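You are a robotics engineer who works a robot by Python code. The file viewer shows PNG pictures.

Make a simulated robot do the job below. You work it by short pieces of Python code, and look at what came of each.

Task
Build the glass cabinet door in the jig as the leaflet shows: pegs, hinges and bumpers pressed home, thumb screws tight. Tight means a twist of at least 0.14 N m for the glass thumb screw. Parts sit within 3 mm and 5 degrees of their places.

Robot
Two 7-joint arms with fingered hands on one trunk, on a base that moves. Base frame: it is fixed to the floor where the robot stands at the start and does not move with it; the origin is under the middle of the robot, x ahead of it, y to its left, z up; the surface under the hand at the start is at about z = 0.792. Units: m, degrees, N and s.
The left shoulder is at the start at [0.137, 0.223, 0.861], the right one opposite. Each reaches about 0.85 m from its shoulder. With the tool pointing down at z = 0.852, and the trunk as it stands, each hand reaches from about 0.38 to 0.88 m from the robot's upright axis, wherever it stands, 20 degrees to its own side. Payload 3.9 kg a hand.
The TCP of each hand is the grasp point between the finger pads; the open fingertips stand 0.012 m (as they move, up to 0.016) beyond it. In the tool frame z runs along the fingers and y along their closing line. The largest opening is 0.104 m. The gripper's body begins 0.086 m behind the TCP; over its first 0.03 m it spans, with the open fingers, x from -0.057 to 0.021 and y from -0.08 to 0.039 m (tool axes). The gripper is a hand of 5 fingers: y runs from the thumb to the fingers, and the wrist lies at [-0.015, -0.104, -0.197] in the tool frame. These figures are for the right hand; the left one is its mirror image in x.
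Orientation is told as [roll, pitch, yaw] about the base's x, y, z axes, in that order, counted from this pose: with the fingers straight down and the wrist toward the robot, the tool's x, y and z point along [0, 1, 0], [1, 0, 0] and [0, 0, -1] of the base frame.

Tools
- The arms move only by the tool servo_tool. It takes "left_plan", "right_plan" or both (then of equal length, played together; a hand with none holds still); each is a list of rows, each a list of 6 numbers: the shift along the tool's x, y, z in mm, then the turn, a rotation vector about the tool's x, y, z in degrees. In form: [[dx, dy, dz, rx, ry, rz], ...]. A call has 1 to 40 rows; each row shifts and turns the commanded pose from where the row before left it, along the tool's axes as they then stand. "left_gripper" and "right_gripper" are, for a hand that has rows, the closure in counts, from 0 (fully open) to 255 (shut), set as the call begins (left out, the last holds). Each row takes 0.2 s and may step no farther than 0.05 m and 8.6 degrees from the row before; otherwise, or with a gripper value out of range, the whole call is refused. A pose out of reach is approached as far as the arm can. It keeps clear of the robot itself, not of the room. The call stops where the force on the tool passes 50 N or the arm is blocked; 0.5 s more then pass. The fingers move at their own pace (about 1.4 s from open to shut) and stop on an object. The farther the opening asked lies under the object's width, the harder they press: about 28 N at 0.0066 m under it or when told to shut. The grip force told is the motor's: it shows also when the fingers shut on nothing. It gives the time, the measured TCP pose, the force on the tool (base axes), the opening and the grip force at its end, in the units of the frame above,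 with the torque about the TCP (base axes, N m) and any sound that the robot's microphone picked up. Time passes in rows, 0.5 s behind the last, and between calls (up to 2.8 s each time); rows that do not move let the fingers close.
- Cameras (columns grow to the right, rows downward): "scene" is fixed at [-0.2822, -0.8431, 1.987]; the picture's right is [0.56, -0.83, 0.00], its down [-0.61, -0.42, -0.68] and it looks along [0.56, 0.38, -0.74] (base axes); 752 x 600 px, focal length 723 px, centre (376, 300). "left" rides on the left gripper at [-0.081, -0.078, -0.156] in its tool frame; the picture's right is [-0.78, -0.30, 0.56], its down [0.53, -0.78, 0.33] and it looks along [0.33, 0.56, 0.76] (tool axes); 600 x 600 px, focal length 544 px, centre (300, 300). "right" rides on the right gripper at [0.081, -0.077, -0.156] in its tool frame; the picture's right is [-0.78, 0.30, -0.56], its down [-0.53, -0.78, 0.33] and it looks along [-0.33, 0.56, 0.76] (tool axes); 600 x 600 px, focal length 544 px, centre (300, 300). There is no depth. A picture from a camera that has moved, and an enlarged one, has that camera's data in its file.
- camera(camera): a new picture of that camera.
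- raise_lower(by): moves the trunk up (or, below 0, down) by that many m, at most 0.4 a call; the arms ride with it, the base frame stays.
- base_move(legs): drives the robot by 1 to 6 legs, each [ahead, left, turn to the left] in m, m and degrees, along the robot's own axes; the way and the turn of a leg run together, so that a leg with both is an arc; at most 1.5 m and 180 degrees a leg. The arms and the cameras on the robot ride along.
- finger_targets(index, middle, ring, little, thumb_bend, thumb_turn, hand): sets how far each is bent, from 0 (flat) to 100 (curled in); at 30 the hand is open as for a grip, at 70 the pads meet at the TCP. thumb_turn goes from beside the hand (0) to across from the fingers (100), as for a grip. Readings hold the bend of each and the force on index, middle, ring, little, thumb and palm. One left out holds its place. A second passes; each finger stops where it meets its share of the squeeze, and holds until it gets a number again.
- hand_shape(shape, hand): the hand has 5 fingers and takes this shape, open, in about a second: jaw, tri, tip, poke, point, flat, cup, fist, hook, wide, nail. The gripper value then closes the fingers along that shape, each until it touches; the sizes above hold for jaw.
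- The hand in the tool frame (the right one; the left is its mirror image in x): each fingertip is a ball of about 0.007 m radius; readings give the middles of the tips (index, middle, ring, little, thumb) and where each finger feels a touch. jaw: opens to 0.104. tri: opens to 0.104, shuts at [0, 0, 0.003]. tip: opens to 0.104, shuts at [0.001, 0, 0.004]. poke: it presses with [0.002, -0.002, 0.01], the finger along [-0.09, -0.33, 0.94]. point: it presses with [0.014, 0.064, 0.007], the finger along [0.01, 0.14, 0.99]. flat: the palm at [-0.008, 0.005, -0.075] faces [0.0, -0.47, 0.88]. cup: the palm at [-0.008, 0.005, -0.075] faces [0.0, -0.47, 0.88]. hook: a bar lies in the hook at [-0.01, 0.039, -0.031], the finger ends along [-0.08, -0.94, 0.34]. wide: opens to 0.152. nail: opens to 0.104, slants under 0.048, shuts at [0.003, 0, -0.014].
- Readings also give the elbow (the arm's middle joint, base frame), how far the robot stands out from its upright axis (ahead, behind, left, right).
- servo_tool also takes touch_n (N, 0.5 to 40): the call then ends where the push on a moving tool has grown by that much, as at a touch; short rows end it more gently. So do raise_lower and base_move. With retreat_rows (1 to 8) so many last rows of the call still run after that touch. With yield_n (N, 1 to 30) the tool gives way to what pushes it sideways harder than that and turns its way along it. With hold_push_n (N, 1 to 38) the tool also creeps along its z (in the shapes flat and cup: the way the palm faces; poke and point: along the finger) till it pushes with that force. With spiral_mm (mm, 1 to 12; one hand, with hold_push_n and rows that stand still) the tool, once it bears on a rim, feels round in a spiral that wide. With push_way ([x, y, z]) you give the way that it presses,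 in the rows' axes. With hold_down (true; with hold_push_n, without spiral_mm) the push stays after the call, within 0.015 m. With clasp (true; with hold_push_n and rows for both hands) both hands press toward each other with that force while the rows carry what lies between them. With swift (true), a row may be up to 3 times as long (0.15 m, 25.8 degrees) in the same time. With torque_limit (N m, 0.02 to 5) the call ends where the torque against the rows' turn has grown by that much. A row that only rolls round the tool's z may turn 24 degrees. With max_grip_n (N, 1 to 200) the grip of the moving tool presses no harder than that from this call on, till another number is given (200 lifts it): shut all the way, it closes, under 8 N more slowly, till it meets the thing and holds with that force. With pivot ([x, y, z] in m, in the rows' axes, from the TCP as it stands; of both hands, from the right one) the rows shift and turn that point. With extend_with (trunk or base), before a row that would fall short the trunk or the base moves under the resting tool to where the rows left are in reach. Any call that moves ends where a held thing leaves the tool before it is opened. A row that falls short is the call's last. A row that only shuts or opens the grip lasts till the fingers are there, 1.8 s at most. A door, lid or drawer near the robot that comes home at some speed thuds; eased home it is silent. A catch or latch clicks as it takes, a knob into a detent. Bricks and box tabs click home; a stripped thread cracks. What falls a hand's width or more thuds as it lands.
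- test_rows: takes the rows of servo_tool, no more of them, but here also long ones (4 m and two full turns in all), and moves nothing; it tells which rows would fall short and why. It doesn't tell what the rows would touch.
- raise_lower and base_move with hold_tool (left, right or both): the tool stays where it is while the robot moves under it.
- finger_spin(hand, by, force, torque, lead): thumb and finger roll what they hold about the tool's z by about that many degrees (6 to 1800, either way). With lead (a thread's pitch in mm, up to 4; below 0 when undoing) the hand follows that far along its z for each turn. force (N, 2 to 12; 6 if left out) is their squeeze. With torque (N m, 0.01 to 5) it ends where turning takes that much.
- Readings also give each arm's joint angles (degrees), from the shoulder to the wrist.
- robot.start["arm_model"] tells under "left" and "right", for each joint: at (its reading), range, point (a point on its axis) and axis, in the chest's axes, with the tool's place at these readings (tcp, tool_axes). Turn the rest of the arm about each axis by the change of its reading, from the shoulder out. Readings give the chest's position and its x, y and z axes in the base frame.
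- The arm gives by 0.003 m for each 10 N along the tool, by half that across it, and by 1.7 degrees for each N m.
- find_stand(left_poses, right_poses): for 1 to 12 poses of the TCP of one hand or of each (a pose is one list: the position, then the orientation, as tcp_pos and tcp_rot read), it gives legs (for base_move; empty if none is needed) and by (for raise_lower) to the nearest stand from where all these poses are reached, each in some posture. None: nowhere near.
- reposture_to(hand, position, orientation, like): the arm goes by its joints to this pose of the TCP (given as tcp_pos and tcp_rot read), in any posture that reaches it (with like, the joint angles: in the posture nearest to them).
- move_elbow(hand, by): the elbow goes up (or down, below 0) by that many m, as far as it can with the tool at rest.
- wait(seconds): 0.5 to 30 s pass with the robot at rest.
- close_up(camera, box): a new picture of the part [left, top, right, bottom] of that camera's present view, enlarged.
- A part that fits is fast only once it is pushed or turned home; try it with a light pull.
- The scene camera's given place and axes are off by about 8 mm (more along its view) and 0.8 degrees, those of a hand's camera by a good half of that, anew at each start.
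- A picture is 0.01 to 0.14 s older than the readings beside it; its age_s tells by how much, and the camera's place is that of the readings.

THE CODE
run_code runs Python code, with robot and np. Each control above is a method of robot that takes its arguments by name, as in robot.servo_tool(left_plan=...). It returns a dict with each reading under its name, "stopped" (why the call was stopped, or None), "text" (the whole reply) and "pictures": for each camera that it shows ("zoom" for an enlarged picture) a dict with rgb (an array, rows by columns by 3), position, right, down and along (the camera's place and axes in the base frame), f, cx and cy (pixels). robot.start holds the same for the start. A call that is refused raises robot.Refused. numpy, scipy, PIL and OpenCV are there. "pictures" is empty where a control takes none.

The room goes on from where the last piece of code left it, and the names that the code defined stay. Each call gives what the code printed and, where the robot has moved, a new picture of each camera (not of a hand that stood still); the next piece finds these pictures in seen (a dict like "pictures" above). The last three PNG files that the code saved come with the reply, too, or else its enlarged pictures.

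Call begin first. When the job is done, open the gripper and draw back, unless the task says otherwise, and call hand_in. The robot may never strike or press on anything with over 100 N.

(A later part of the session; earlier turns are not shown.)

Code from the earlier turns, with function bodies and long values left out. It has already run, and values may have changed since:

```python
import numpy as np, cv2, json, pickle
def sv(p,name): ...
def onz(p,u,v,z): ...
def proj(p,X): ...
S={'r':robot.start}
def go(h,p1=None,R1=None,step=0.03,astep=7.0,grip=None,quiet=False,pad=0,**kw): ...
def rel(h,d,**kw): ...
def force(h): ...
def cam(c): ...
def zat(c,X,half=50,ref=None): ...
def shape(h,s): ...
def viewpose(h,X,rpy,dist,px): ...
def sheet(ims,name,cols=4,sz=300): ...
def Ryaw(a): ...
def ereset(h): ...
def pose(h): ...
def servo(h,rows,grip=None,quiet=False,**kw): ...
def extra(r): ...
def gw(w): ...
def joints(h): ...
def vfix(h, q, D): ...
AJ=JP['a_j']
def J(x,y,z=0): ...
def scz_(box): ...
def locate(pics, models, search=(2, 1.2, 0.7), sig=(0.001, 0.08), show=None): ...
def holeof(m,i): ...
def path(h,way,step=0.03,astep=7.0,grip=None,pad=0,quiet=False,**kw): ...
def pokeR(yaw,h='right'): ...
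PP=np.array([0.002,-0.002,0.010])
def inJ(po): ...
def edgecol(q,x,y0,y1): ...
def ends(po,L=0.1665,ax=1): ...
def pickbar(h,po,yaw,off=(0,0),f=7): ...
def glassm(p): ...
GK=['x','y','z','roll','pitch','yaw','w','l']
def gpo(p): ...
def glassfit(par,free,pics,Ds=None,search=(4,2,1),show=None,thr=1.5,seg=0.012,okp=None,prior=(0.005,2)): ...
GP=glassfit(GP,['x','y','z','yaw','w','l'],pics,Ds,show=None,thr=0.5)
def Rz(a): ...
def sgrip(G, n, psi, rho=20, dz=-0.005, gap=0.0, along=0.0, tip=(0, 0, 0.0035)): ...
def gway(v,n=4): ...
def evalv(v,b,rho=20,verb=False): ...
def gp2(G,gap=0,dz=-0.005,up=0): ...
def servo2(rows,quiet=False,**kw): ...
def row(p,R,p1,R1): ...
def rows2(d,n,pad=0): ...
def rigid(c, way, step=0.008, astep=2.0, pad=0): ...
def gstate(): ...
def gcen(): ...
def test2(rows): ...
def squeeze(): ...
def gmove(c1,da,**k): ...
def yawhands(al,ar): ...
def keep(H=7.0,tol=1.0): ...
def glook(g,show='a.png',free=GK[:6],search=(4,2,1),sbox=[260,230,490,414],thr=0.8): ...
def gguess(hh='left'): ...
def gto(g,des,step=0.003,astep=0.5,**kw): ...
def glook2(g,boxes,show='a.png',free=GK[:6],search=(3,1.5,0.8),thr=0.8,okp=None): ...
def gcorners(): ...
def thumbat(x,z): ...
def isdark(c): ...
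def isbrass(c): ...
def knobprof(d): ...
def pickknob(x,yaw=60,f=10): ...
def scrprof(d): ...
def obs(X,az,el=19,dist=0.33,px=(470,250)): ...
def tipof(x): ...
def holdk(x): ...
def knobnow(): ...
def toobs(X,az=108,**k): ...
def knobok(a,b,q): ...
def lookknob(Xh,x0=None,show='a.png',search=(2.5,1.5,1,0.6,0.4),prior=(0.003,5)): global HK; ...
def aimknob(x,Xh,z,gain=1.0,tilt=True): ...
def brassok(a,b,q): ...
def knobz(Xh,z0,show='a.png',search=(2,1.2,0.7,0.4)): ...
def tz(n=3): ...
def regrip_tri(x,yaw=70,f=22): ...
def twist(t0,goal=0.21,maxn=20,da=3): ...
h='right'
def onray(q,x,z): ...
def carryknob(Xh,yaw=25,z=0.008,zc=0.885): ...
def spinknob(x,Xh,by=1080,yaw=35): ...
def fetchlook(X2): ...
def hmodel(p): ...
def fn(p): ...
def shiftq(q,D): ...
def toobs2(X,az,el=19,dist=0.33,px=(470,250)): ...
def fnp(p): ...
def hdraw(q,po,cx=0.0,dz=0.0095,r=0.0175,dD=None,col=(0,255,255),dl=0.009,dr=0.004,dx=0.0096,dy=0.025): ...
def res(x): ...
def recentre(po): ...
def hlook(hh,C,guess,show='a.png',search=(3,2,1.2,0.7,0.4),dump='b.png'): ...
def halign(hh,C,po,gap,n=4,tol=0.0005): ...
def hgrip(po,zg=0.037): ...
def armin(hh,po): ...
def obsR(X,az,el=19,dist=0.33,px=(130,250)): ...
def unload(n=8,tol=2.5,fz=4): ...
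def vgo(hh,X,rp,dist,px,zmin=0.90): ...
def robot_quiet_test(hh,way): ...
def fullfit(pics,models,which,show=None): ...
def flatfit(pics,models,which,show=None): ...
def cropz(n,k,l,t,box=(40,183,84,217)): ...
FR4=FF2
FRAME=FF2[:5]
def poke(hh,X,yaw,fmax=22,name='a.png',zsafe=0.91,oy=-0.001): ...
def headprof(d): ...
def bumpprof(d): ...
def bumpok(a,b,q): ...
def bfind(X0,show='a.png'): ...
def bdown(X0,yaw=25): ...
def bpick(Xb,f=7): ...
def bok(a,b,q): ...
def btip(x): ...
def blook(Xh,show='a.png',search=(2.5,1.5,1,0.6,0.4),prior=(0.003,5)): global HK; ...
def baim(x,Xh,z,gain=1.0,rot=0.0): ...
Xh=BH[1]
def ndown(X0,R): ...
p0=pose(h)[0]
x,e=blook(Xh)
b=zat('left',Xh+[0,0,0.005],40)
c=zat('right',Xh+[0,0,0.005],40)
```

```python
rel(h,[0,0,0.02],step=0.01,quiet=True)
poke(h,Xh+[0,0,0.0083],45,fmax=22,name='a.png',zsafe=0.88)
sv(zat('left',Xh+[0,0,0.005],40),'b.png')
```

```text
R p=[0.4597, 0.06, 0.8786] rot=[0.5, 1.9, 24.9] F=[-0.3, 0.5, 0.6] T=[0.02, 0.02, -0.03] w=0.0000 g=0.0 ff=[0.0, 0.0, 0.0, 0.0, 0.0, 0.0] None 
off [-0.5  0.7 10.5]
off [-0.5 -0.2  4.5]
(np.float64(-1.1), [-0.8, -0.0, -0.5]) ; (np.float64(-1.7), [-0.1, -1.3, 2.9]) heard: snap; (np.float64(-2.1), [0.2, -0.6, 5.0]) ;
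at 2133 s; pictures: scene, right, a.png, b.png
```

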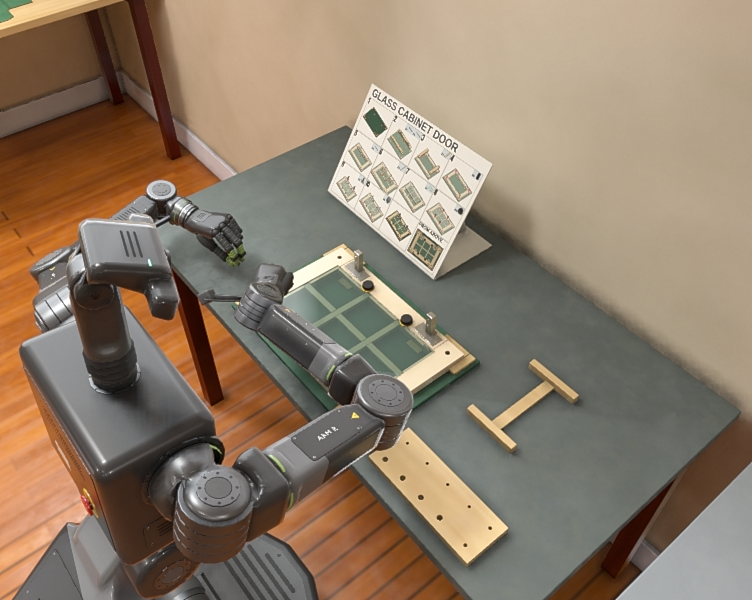

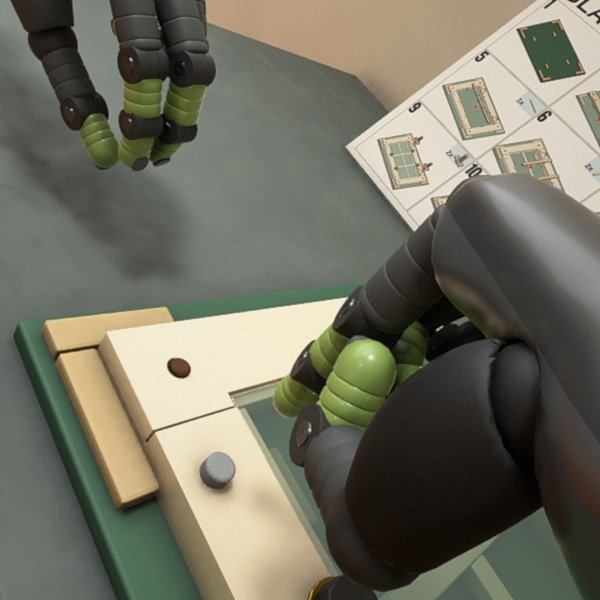

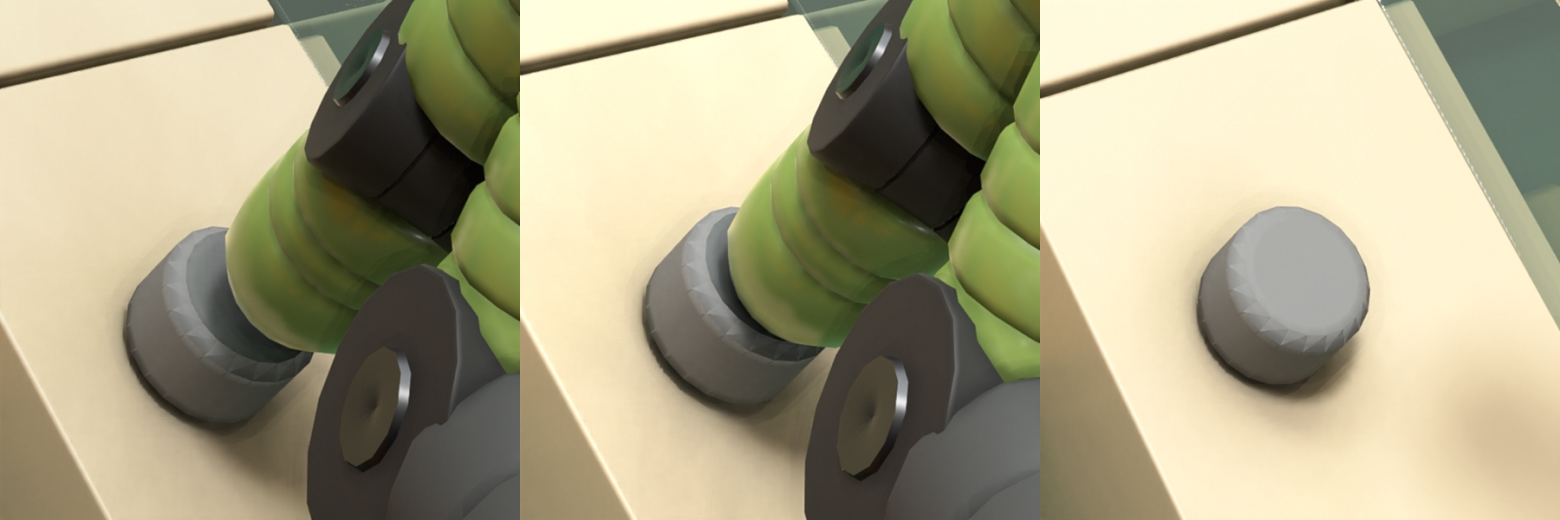

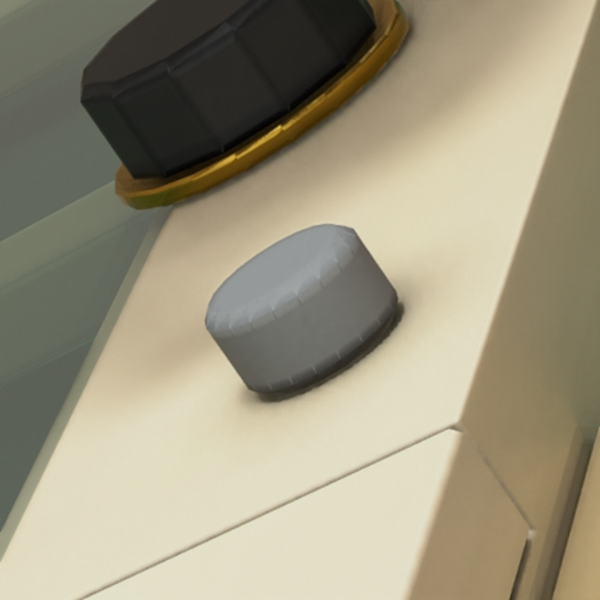

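```python
rel(h,[0,0,0.05],step=0.012,quiet=True)
go(h,np.array([0.52,-0.25,0.95]),Ryaw(40),quiet=True)
shape(h,'tri');servo(h,[[0]*6]*6,grip=gw(0.012),quiet=True,max_grip_n=200)
pl,Rl=pose('left');path('left',[(pl+[0,0,0.06],None),(np.array([0.54,0.2,0.95]),Ryaw(-30))],quiet=True)
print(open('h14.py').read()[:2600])
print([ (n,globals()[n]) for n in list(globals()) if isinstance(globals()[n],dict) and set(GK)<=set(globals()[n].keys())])
print(np.round(np.array(FRAME[3][1]['sub'])*1e3,1));print(np.round(np.array(FRAME[1][1]['sub'])*1e3,1))
```

```text
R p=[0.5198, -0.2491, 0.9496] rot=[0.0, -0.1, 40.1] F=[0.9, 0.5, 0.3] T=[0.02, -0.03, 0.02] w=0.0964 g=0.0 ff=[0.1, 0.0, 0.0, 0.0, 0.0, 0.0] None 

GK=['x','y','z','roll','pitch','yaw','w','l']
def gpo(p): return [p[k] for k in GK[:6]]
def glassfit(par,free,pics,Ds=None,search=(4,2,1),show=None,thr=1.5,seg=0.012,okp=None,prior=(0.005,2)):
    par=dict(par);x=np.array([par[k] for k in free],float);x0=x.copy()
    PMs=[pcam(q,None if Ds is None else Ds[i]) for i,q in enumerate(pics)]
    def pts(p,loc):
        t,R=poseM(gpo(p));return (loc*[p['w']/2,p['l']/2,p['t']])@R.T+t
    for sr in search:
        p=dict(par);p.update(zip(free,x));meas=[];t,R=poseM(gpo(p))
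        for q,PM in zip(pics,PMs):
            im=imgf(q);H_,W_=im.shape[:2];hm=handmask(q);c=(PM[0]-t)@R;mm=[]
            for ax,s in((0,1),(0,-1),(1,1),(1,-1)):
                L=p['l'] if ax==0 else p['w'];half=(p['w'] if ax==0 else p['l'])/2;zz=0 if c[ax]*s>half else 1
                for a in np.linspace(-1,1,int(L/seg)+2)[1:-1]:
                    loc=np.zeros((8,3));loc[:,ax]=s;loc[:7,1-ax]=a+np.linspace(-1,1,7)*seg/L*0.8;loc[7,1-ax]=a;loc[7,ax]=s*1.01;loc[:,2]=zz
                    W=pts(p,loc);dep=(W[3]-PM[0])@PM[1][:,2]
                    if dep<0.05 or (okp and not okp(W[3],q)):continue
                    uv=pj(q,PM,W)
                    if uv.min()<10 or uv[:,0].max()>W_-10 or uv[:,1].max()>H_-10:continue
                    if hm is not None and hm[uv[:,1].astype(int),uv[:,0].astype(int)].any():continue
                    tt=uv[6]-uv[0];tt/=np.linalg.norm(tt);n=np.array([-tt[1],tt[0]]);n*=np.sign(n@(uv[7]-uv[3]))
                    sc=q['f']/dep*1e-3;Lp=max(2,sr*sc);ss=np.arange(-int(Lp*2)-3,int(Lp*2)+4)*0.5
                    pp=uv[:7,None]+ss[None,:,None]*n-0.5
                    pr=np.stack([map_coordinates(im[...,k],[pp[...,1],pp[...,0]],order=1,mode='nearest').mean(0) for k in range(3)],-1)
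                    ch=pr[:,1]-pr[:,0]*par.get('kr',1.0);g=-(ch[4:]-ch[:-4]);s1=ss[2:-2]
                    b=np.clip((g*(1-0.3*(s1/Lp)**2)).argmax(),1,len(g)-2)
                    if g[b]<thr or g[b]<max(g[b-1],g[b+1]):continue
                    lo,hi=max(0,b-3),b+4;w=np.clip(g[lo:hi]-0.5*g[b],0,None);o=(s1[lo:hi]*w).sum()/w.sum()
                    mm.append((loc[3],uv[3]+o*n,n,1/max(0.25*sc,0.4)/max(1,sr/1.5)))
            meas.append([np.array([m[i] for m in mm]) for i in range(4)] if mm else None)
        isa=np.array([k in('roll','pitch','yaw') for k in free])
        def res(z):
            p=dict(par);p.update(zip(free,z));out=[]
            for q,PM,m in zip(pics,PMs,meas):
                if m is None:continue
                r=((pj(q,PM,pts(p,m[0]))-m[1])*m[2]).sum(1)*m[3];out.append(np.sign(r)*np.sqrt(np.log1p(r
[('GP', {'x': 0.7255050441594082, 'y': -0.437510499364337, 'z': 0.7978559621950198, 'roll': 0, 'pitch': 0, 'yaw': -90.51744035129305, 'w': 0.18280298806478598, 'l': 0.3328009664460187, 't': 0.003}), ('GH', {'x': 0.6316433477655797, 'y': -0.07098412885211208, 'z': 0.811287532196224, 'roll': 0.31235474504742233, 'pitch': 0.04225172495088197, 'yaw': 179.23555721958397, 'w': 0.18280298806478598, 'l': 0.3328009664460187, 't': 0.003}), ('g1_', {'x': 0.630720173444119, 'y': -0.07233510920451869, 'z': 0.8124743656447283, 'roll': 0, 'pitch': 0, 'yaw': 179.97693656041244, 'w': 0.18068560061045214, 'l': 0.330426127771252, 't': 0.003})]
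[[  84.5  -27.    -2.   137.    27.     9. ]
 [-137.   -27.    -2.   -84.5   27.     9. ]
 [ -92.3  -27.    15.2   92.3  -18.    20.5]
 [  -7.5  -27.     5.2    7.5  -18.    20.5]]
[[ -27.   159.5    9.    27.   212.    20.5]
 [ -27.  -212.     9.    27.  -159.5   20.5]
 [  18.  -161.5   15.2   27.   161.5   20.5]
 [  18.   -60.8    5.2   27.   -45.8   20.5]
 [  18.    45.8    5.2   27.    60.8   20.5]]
at 2144 s; pictures: scene, right, left
```

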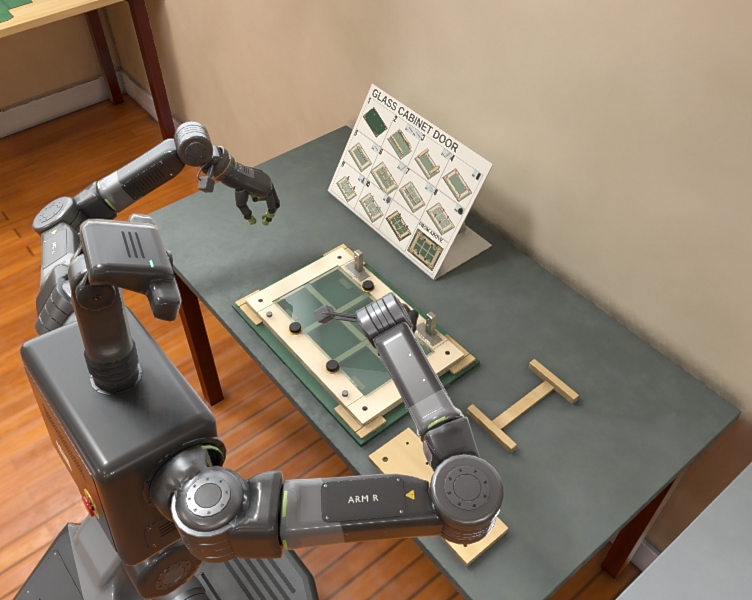

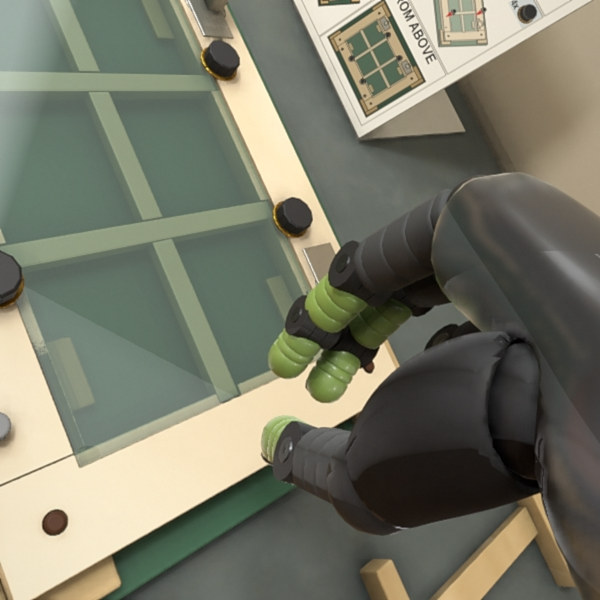

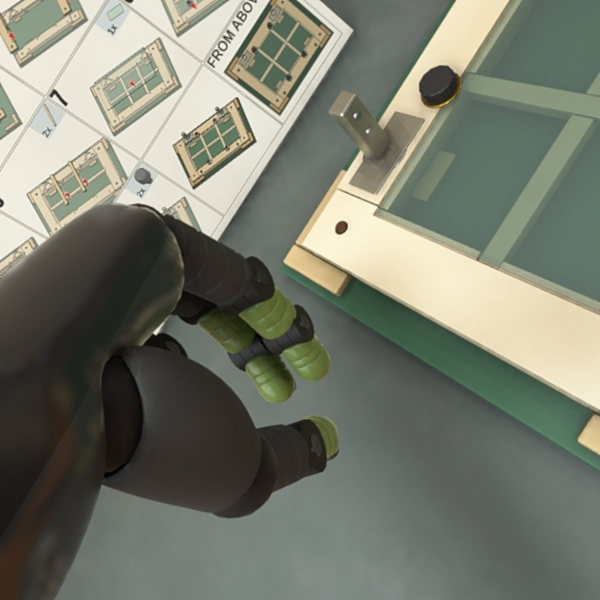

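```python
GC={k:J(sx*0.0914,sy*0.1664,0.0185) for k,(sx,sy) in dict(NR=(-1,-1),FR=(1,-1),NL=(-1,1),FL=(1,1)).items()}
print(GC)
GV=[];GZ=[]
def vg2(hh,X,rp,dist,px):
    P=viewpose(hh,np.array(X),rp,dist,px);p,_=pose(hh)
    way=[(np.r_[p[:2],max(p[2],0.93)],pose(hh)[1]),(np.r_[P[:2],max(P[2],0.93)],rp),(P,rp)]
    if P[2]>0.905 and robot_quiet_test(hh,way): path(hh,way,pad=1,quiet=True);return cam(hh)
    print('no',hh,np.round(P,3));return None
for k,rp in (('NR',[0,10,30]),('FR',[0,5,30])):
    q=vg2('right',GC[k],rp,0.29,(170,400))
    if q is not None: GV.append(q);GZ.append(zat('right',GC[k],50,q))
go(h,np.array([0.52,-0.36,0.96]),Ryaw(40),quiet=True)
for k,rp in (('NL',[0,10,-30]),('FL',[0,5,-30])):
    q=vg2('left',GC[k],rp,0.29,(430,400))
    if q is not None: GV.append(q);GZ.append(zat('left',GC[k],50,q))
go('left',np.array([0.54,0.22,0.96]),Ryaw(-30),quiet=True)
sheet(GZ,'a.png',2,650)
```

```text
{'NR': array([ 0.48496983, -0.23715349,  0.8121    ]), 'FR': array([ 0.6677624 , -0.23880165,  0.8121    ]), 'NL': array([0.48797041, 0.09563298, 0.8121    ]), 'FL': array([0.67076298, 0.09398483, 0.8121    ])}
at 2156 s; pictures: scene, right, left, a.png
```

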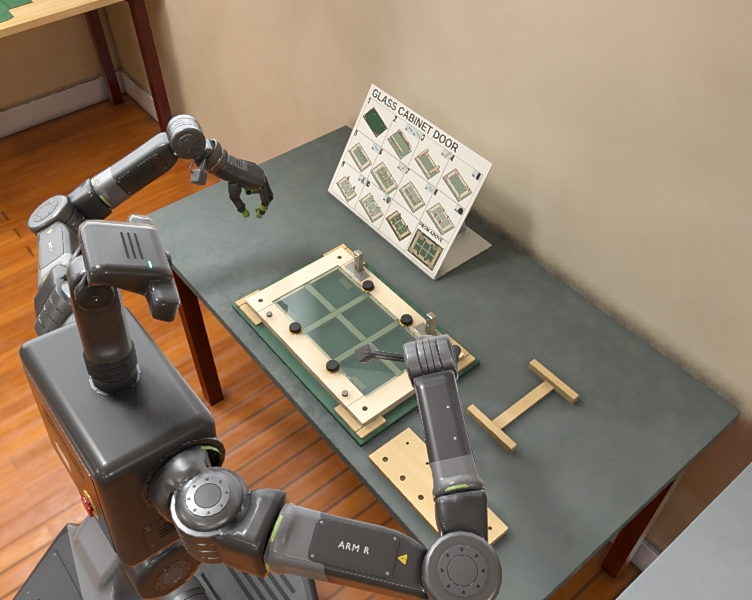

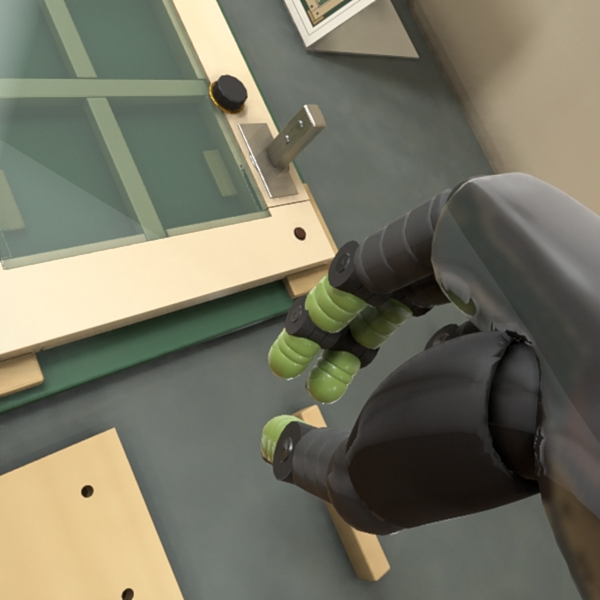

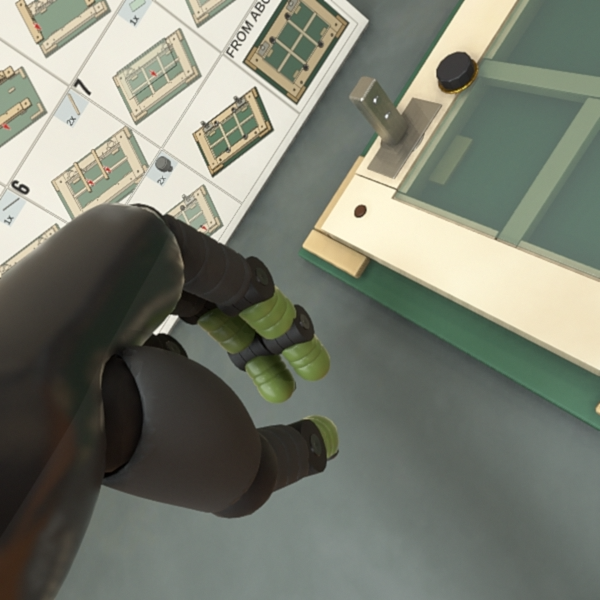

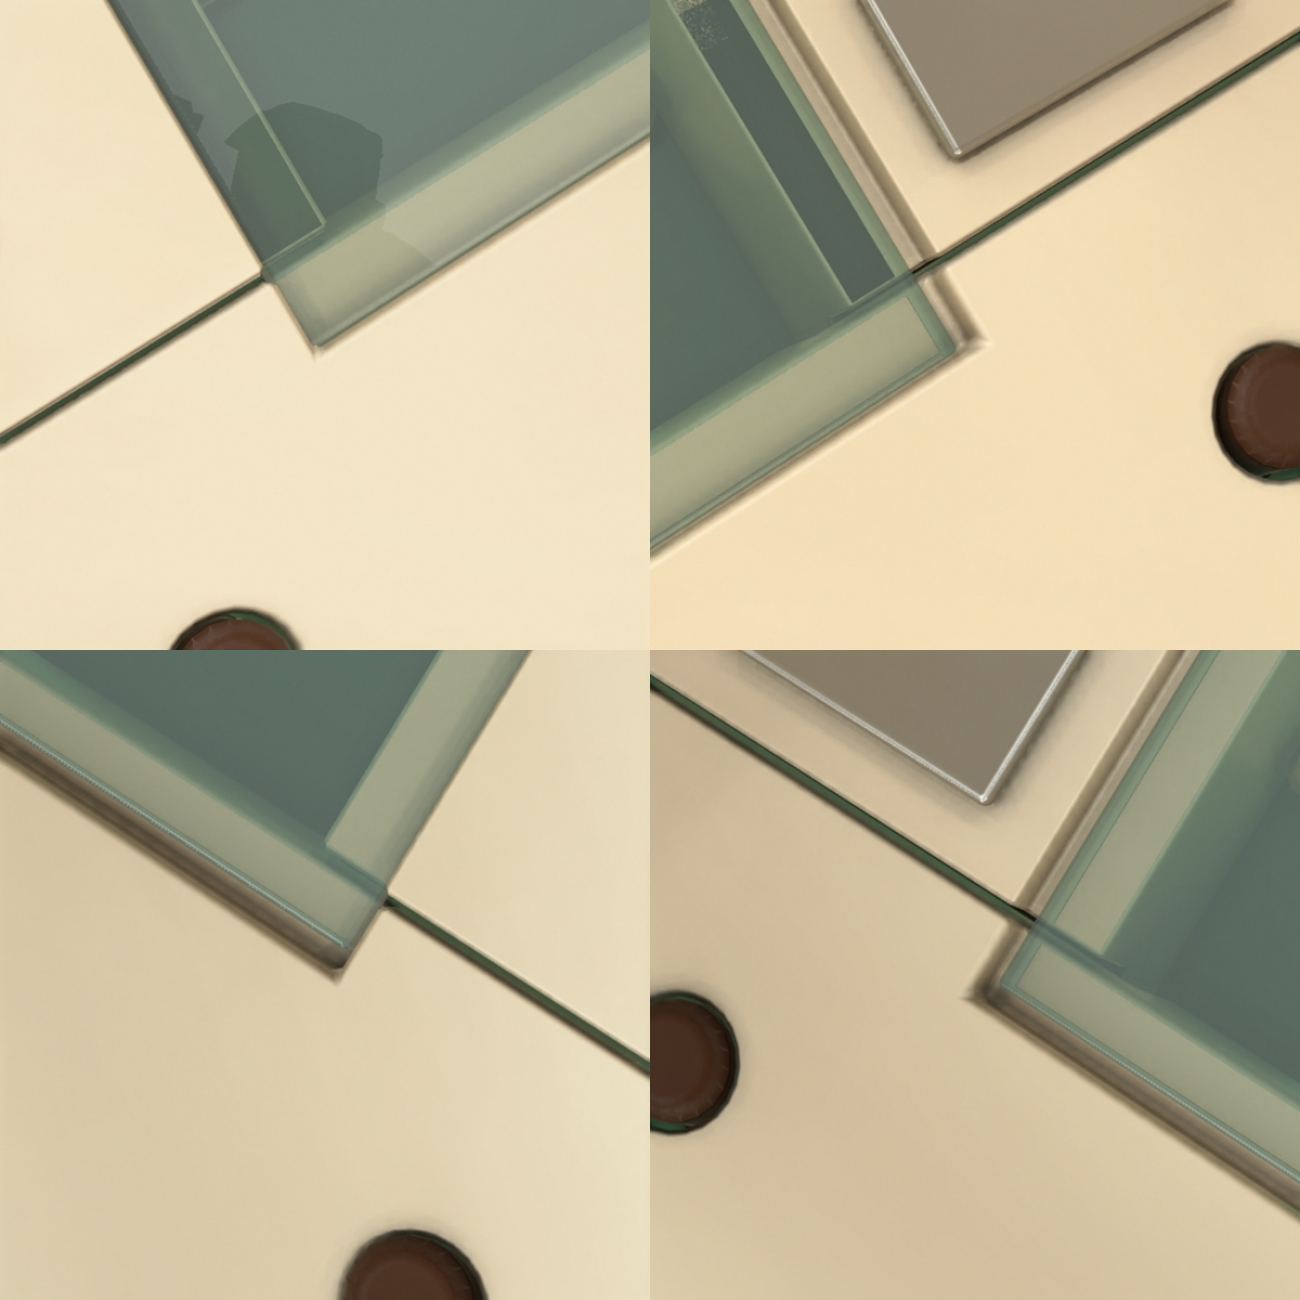

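```python
PF=GV+[cam('right'),cam('left'),scz_([225,230,490,442])]
FF3=flatfit(PF,FR4,range(1,8))
Ds=locate(GV+GZ,FF3)
G0=dict(GP);c=J(-0.0018,-0.002,0.0153);G0.update(x=c[0],y=c[1],z=c[2],yaw=AJ,roll=0,pitch=0)
Gf=glassfit(G0,['x','y','yaw','w','l'],GZ,Ds=Ds[4:],search=(1.5,1,0.6),seg=0.006,show='a.png')
Gf=Gf[0] if isinstance(Gf,tuple) else Gf
print(inJ(gpo(Gf)),Gf['w'],Gf['l'])
```

```text
1 [-111.43   -0.88    0.      0.      0.     -0.04] was [-111.09   -0.89    0.      0.      0.     -0.16]
2 [ 109.37   -2.03    0.      0.      0.   -179.97] was [109.88  -1.47   0.     0.     0.   179.86]
3 [ -1.47 184.26   0.     0.     0.    -0.07] was [ -0.64 184.41   0.     0.     0.    -0.12]
4 [  -1.29 -186.73    0.      0.      0.    179.84] was [  -1.64 -186.88    0.      0.      0.    179.78]
5 [  -1.29   -1.06    5.4     0.      0.   -179.96] was [ -1.12  -0.77   5.4    0.     0.   179.88]
6 [-1.19 52.07  5.7   0.    0.   -0.11] was [-1.05 52.05  5.7   0.    0.   -0.1 ]
7 [ -1.4  -54.59   5.7    0.     0.    -0.11] was [ -0.53 -54.52   5.7    0.     0.    -0.19]
glass n [7, 8, 9, 8] rms 0.22 {'x': 0.5766, 'y': -0.0731, 'yaw': -0.48, 'w': 0.1815, 'l': 0.3324}
[-1.68 -2.03 15.3   0.    0.   -0.04] 0.18152232512451003 0.33244793106299586
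at 2156 s; pictures: a.png
```

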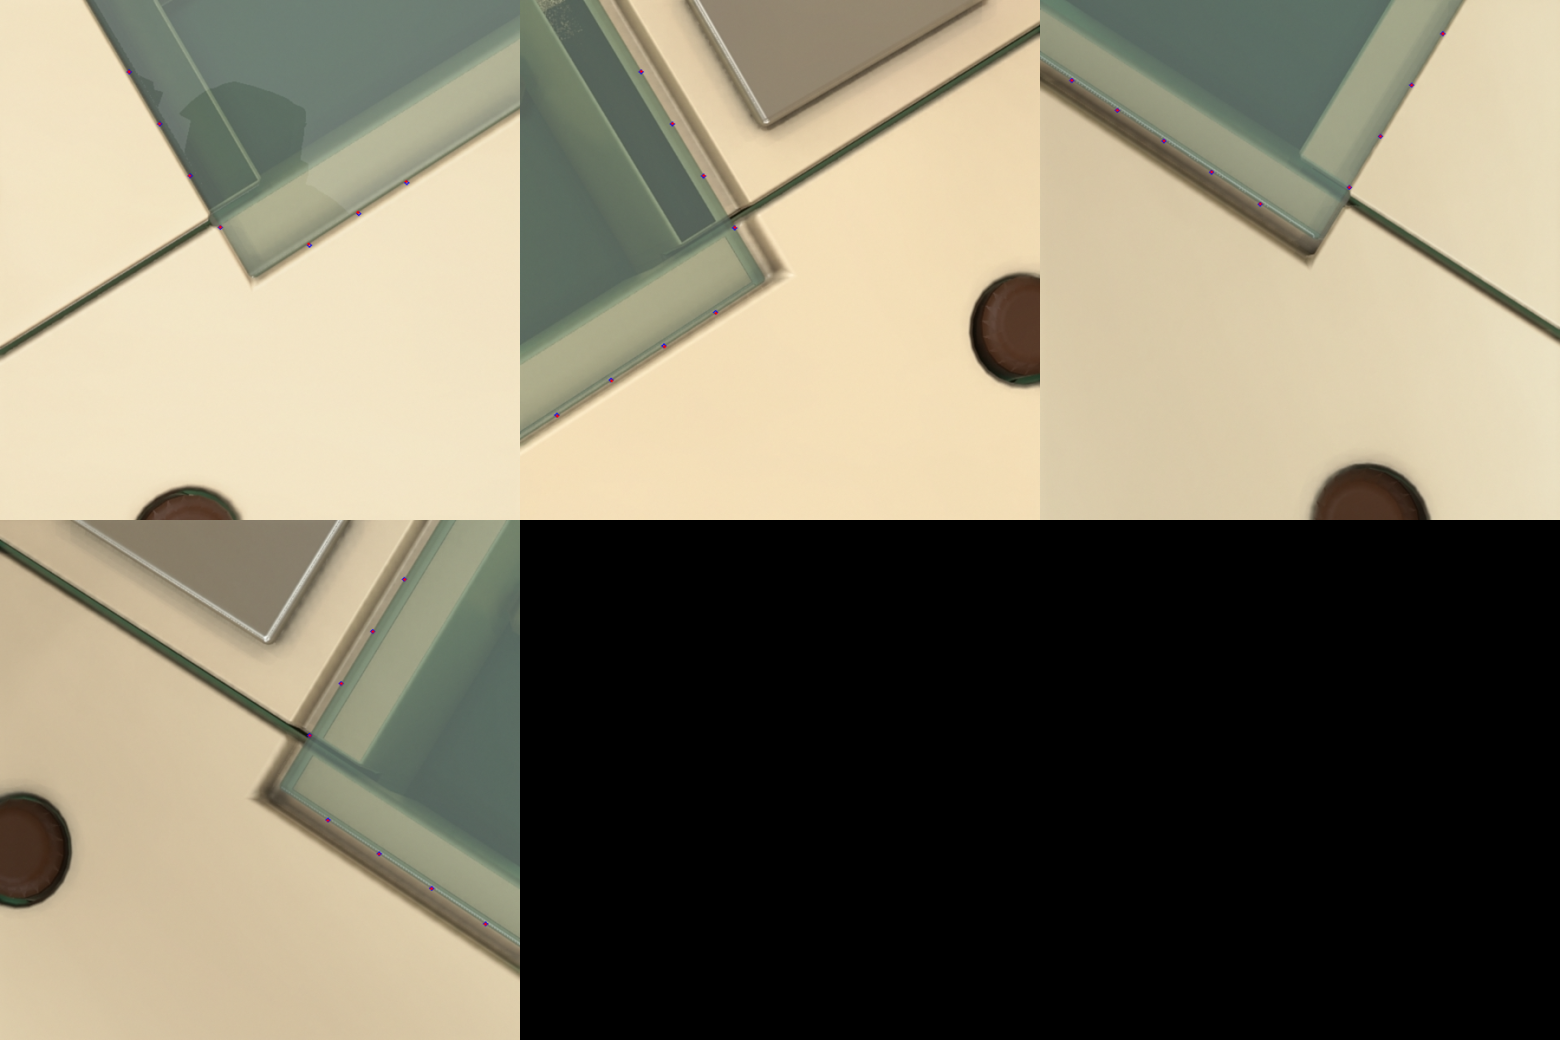

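```python
FR4=FF3;FRAME=FF3[:5]
PGW={'FL':np.r_[holeof(FRAME[2],0)[:2],0.8135],'NL':None}
pn=[holeof(FRAME[1],k) for k in (0,3)];print(np.round(pn,4))
PGW['NL']=np.r_[max(pn,key=lambda a:a[1])[:2],0.8135]
def pegxy(c,X):
    if c=='scene':
        pp=np.array(proj(cam('scene'),X)).ravel();z=scz_([pp[0]-15,pp[1]-12,pp[0]+15,pp[1]+12])
    else: z=zat(c,X,20)
    im=z['rgb'].astype(float);m=(im[...,0]<165)&(im[...,0]>im[...,1]*1.15)
    yy,xx=np.nonzero(m);c0=np.array(proj(z,X)).ravel();k=np.hypot(xx-c0[0],yy-c0[1])<0.36*im.shape[0]
    return onz(z,xx[k].mean()+.5,yy[k].mean()+.5,X[2])
def marks(): return np.array([pegxy('left',PGW['FL'])[:2],pegxy('scene',PGW['NL'])[:2]])
M0=marks();print(M0,np.round((marks()-M0)*1e3,2).tolist())
def nudge(Xf,d,yaw,ax,goal,fmax=12):
    R=pokeR(yaw);d=np.array(d,float);X=np.r_[Xf[:2],0.7975]-d*0.014
    p,_=pose(h);way=[(np.r_[p[:2],max(p[2],0.92)],pose(h)[1]),(np.r_[X[:2],0.90]-R@PP,R),(np.r_[X[:2],0.835]-R@PP,R)]
    if not robot_quiet_test(h,way+[(X-R@PP,R),(X+0.02*d-R@PP,R)]): print('unreachable');return
    if S['right_shape']!='poke': shape(h,'poke')
    path(h,way,pad=1,quiet=True)
    qr=cam(h);vfix(h,qr,locate([qr],FR4,search=(3,2,1.2,0.7))[0])
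    r=go(h,X-R@PP,R,step=0.004,touch_n=4,pad=1)
    if r['stopped']: rel(h,[0,0,0.05],step=0.01);return
    for i in range(26):
        r=rel(h,d*0.001,step=0.001,pad=1,quiet=True);F=force(h);f=-F@d
        if f>1.2 or i>5:
            s=(marks()-M0)*1e3;print(i,np.round(F,1),np.round(s,2).tolist(),extra(r))
            if s[:,ax].mean()>goal or f>fmax or r['stopped']: break
    rel(h,-d*0.012,step=0.003,quiet=True);rel(h,[0,0,0.10],step=0.012,quiet=True);ereset(h)
    print('end',np.round((marks()-M0)*1e3,2).tolist())
dv=J(0,1)-J(0,0);du=J(1,0)-J(0,0)
nudge(J(0,-0.2115),dv,90,1,1.2)
```

```text
[[ 0.4653 -0.256   0.8026]
 [ 0.4684  0.1139  0.8026]]
[[0.68704033 0.11258474]
 [0.46119601 0.10447344]] [[0.0, -0.0], [-0.04, 0.04]]
R p=[0.5181, -0.3602, 0.9593] rot=[0.1, -0.2, 39.9] F=[0.1, -0.3, 0.0] T=[0.01, -0.01, 0.02] w=0.0001 g=0.1 ff=[0.0, 0.0, 0.1, 0.0, 0.0, 0.1] None 
R p=[0.5787, -0.2987, 0.8076] rot=[5.3, -19.2, 89.1] F=[0.9, -0.2, -0.1] T=[0.0, 0.03, 0.02] w=0.0001 g=0.0 ff=[0.1, 0.1, 0.1, 0.0, 0.0, 0.1]  
6 [-0.2 -0.6  0.5] [[-0.1, -0.02], [-0.1, 0.38]] 
7 [-0.   0.7  0.1] [[-0.12, 0.06], [-0.11, 0.4]] 
8 [-0.3 -0.7  0.5] [[0.0, -0.12], [-0.1, 0.37]] 
9 [-0.  -2.1  0. ] [[-0.07, -0.14], [-0.09, 0.35]] 
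10 [-0.1 -2.5  1.1] [[-0.11, -0.08], [-0.25, 0.41]] 
11 [-0.3 -1.   0.1] [[-0.12, -0.06], [-0.15, 0.32]] 
12 [-0.2 -1.2  0.6] [[-0.03, -0.15], [-0.09, 0.32]] 
13 [-0.7 -4.7 -0.9] [[-0.69, -0.22], [-1.22, 0.79]] 
14 [-0.8 -6.7 -0.3] [[0.23, -0.39], [-1.69, 1.0]] 
15 [-2.8 -8.3 -0.8] [[0.22, 0.74], [-1.98, 2.45]] 
end [[1.98, 0.72], [-0.52, 1.77]]
at 2177 s; pictures: scene, right, 2594_zoom.png, 2598_zoom.png, 2600_zoom.png
```

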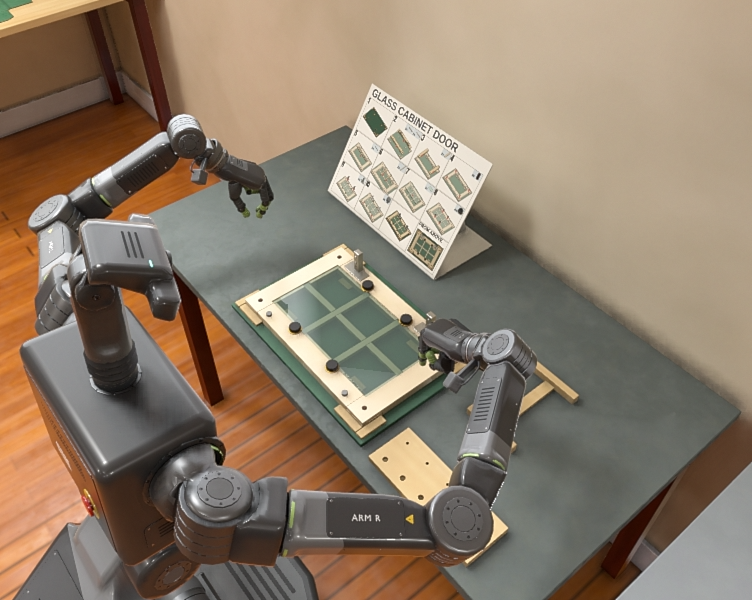

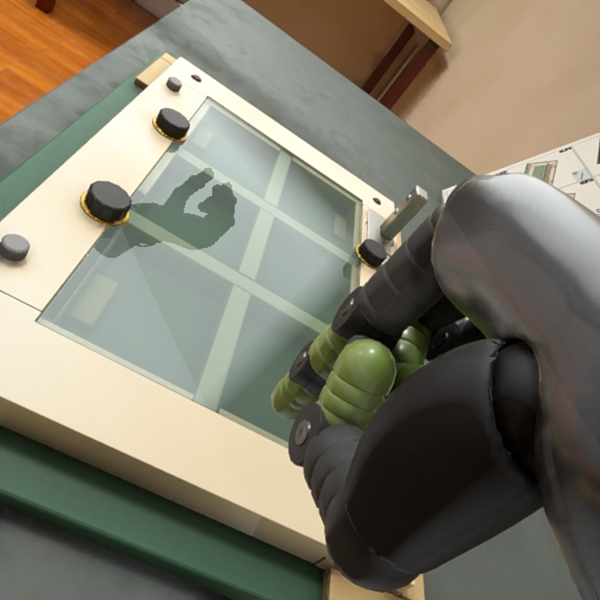

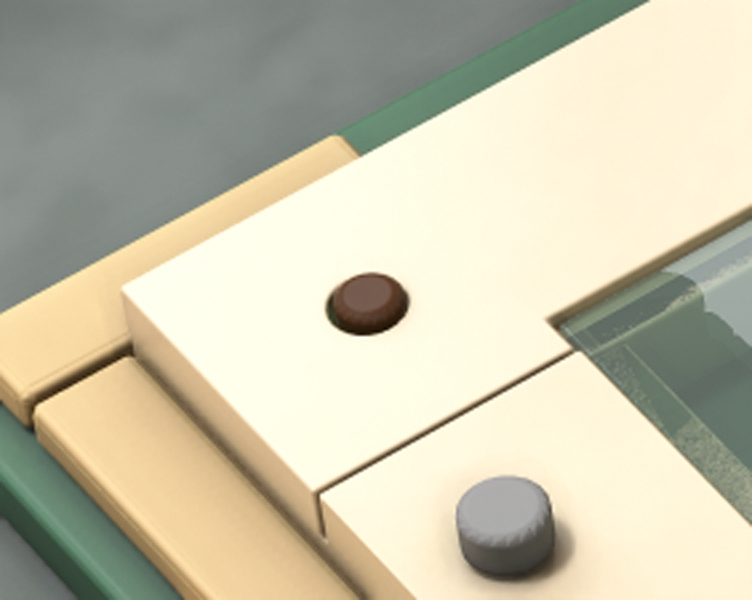

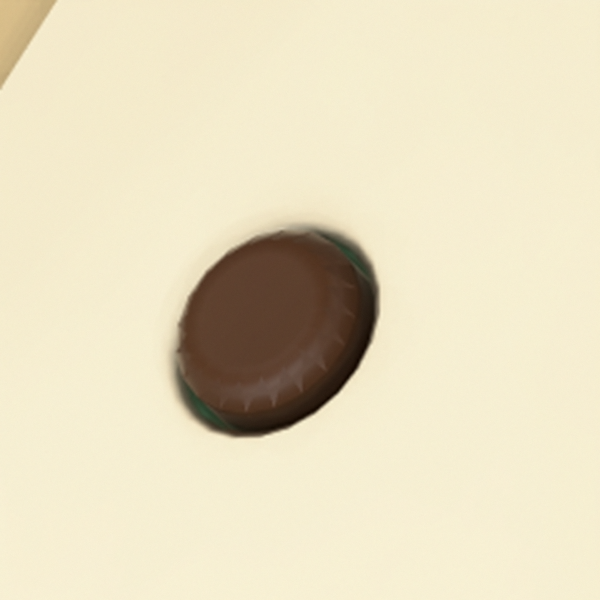

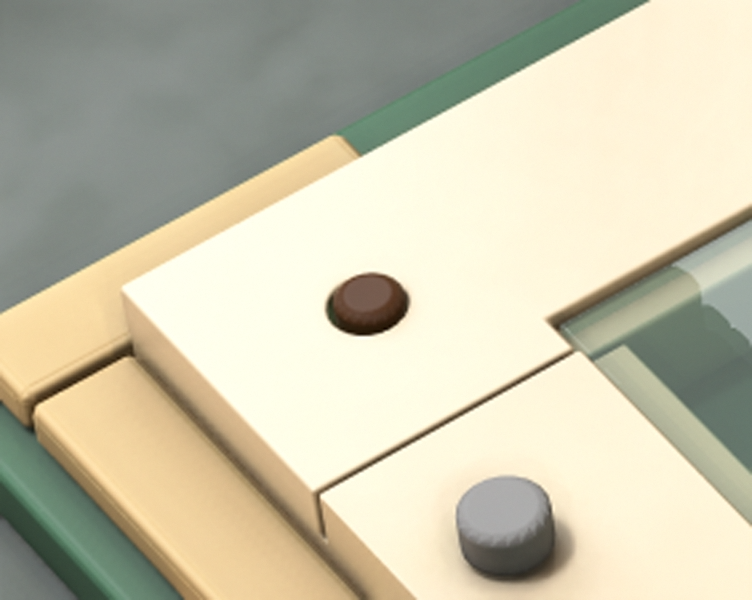

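```python
def survey(show='a.png'):
    GV=[];GZ=[]
    for k,rp in (('NR',[0,10,30]),('FR',[0,5,30])):
        q=vg2('right',GC[k],rp,0.29,(170,400))
        if q is not None: GV.append(q);GZ.append(zat('right',GC[k],50,q))
    go(h,np.array([0.50,-0.45,0.96]),Ryaw(40),quiet=True)
    for k,rp in (('NL',[0,10,-30]),('FL',[0,5,-30])):
        q=vg2('left',GC[k],rp,0.29,(430,400))
        if q is not None: GV.append(q);GZ.append(zat('left',GC[k],50,q))
    go('left',np.array([0.54,0.22,0.96]),Ryaw(-30),quiet=True)
    SC=[scz_([225,230,490,442])]
    for X in (J(-0.135,-0.21,0.01),J(0.135,-0.21,0.01),J(-0.135,0.21,0.01),J(0.135,0.21,0.01)):
        pp=np.array(proj(cam('scene'),X)).ravel();SC.append(scz_([pp[0]-62,pp[1]-50,pp[0]+62,pp[1]+50]))
    FF=flatfit(GV+[cam('right'),cam('left')]+SC,FR4,range(1,8))
    Ds=locate(GV+GZ,FF)
    Gf=glassfit(G0,['x','y','yaw','w','l'],GZ,Ds=Ds[4:],search=(2.5,1.5,1,0.6),seg=0.006)
    Gf=Gf[0] if isinstance(Gf,tuple) else Gf
    print('glass',inJ(gpo(Gf)));sheet(GZ,show,2,650);sheet(SC[1:],'b.png',2,650)
    return FF,Gf
rel(h,[0,0,0.03],step=0.01,quiet=True);go(h,np.array([0.54,-0.33,0.95]),Ryaw(40),quiet=True)
shape(h,'tri');servo(h,[[0]*6]*6,grip=gw(0.012),quiet=True)
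FF4,Gf=survey()
```

```text
R p=[0.5386, -0.3307, 0.9494] rot=[0.1, 0.1, 39.9] F=[0.0, -0.1, 0.1] T=[-0.01, -0.01, -0.01] w=0.0931 g=0.1 ff=[0.0, 0.0, 0.0, 0.0, 0.0, 0.0] None 
1 [-111.42   -1.51    0.      0.      0.     -0.02] was [-111.43   -0.88    0.      0.      0.     -0.04]
2 [ 109.59   -1.77    0.      0.      0.   -179.96] was [ 109.37   -2.03    0.      0.      0.   -179.97]
3 [ -1.44 184.96   0.     0.     0.    -0.1 ] was [ -1.47 184.26   0.     0.     0.    -0.07]
4 [  -0.96 -185.91    0.      0.      0.    179.96] was [  -1.29 -186.73    0.      0.      0.    179.84]
5 [  -1.14   -0.31    5.4     0.      0.   -179.92] was [  -1.29   -1.06    5.4     0.      0.   -179.96]
6 [-1.   52.69  5.7   0.    0.   -0.15] was [-1.19 52.07  5.7   0.    0.   -0.11]
7 [ -1.2  -54.16   5.7    0.     0.    -0.05] was [ -1.4  -54.59   5.7    0.     0.    -0.11]
glass n [7, 8, 8, 8] rms 0.09 {'x': 0.5768, 'y': -0.0721, 'yaw': -0.46, 'w': 0.1817, 'l': 0.3329}
glass [-1.43 -1.1  15.3   0.    0.   -0.02]
at 2196 s; pictures: scene, right, a.png, b.png
```

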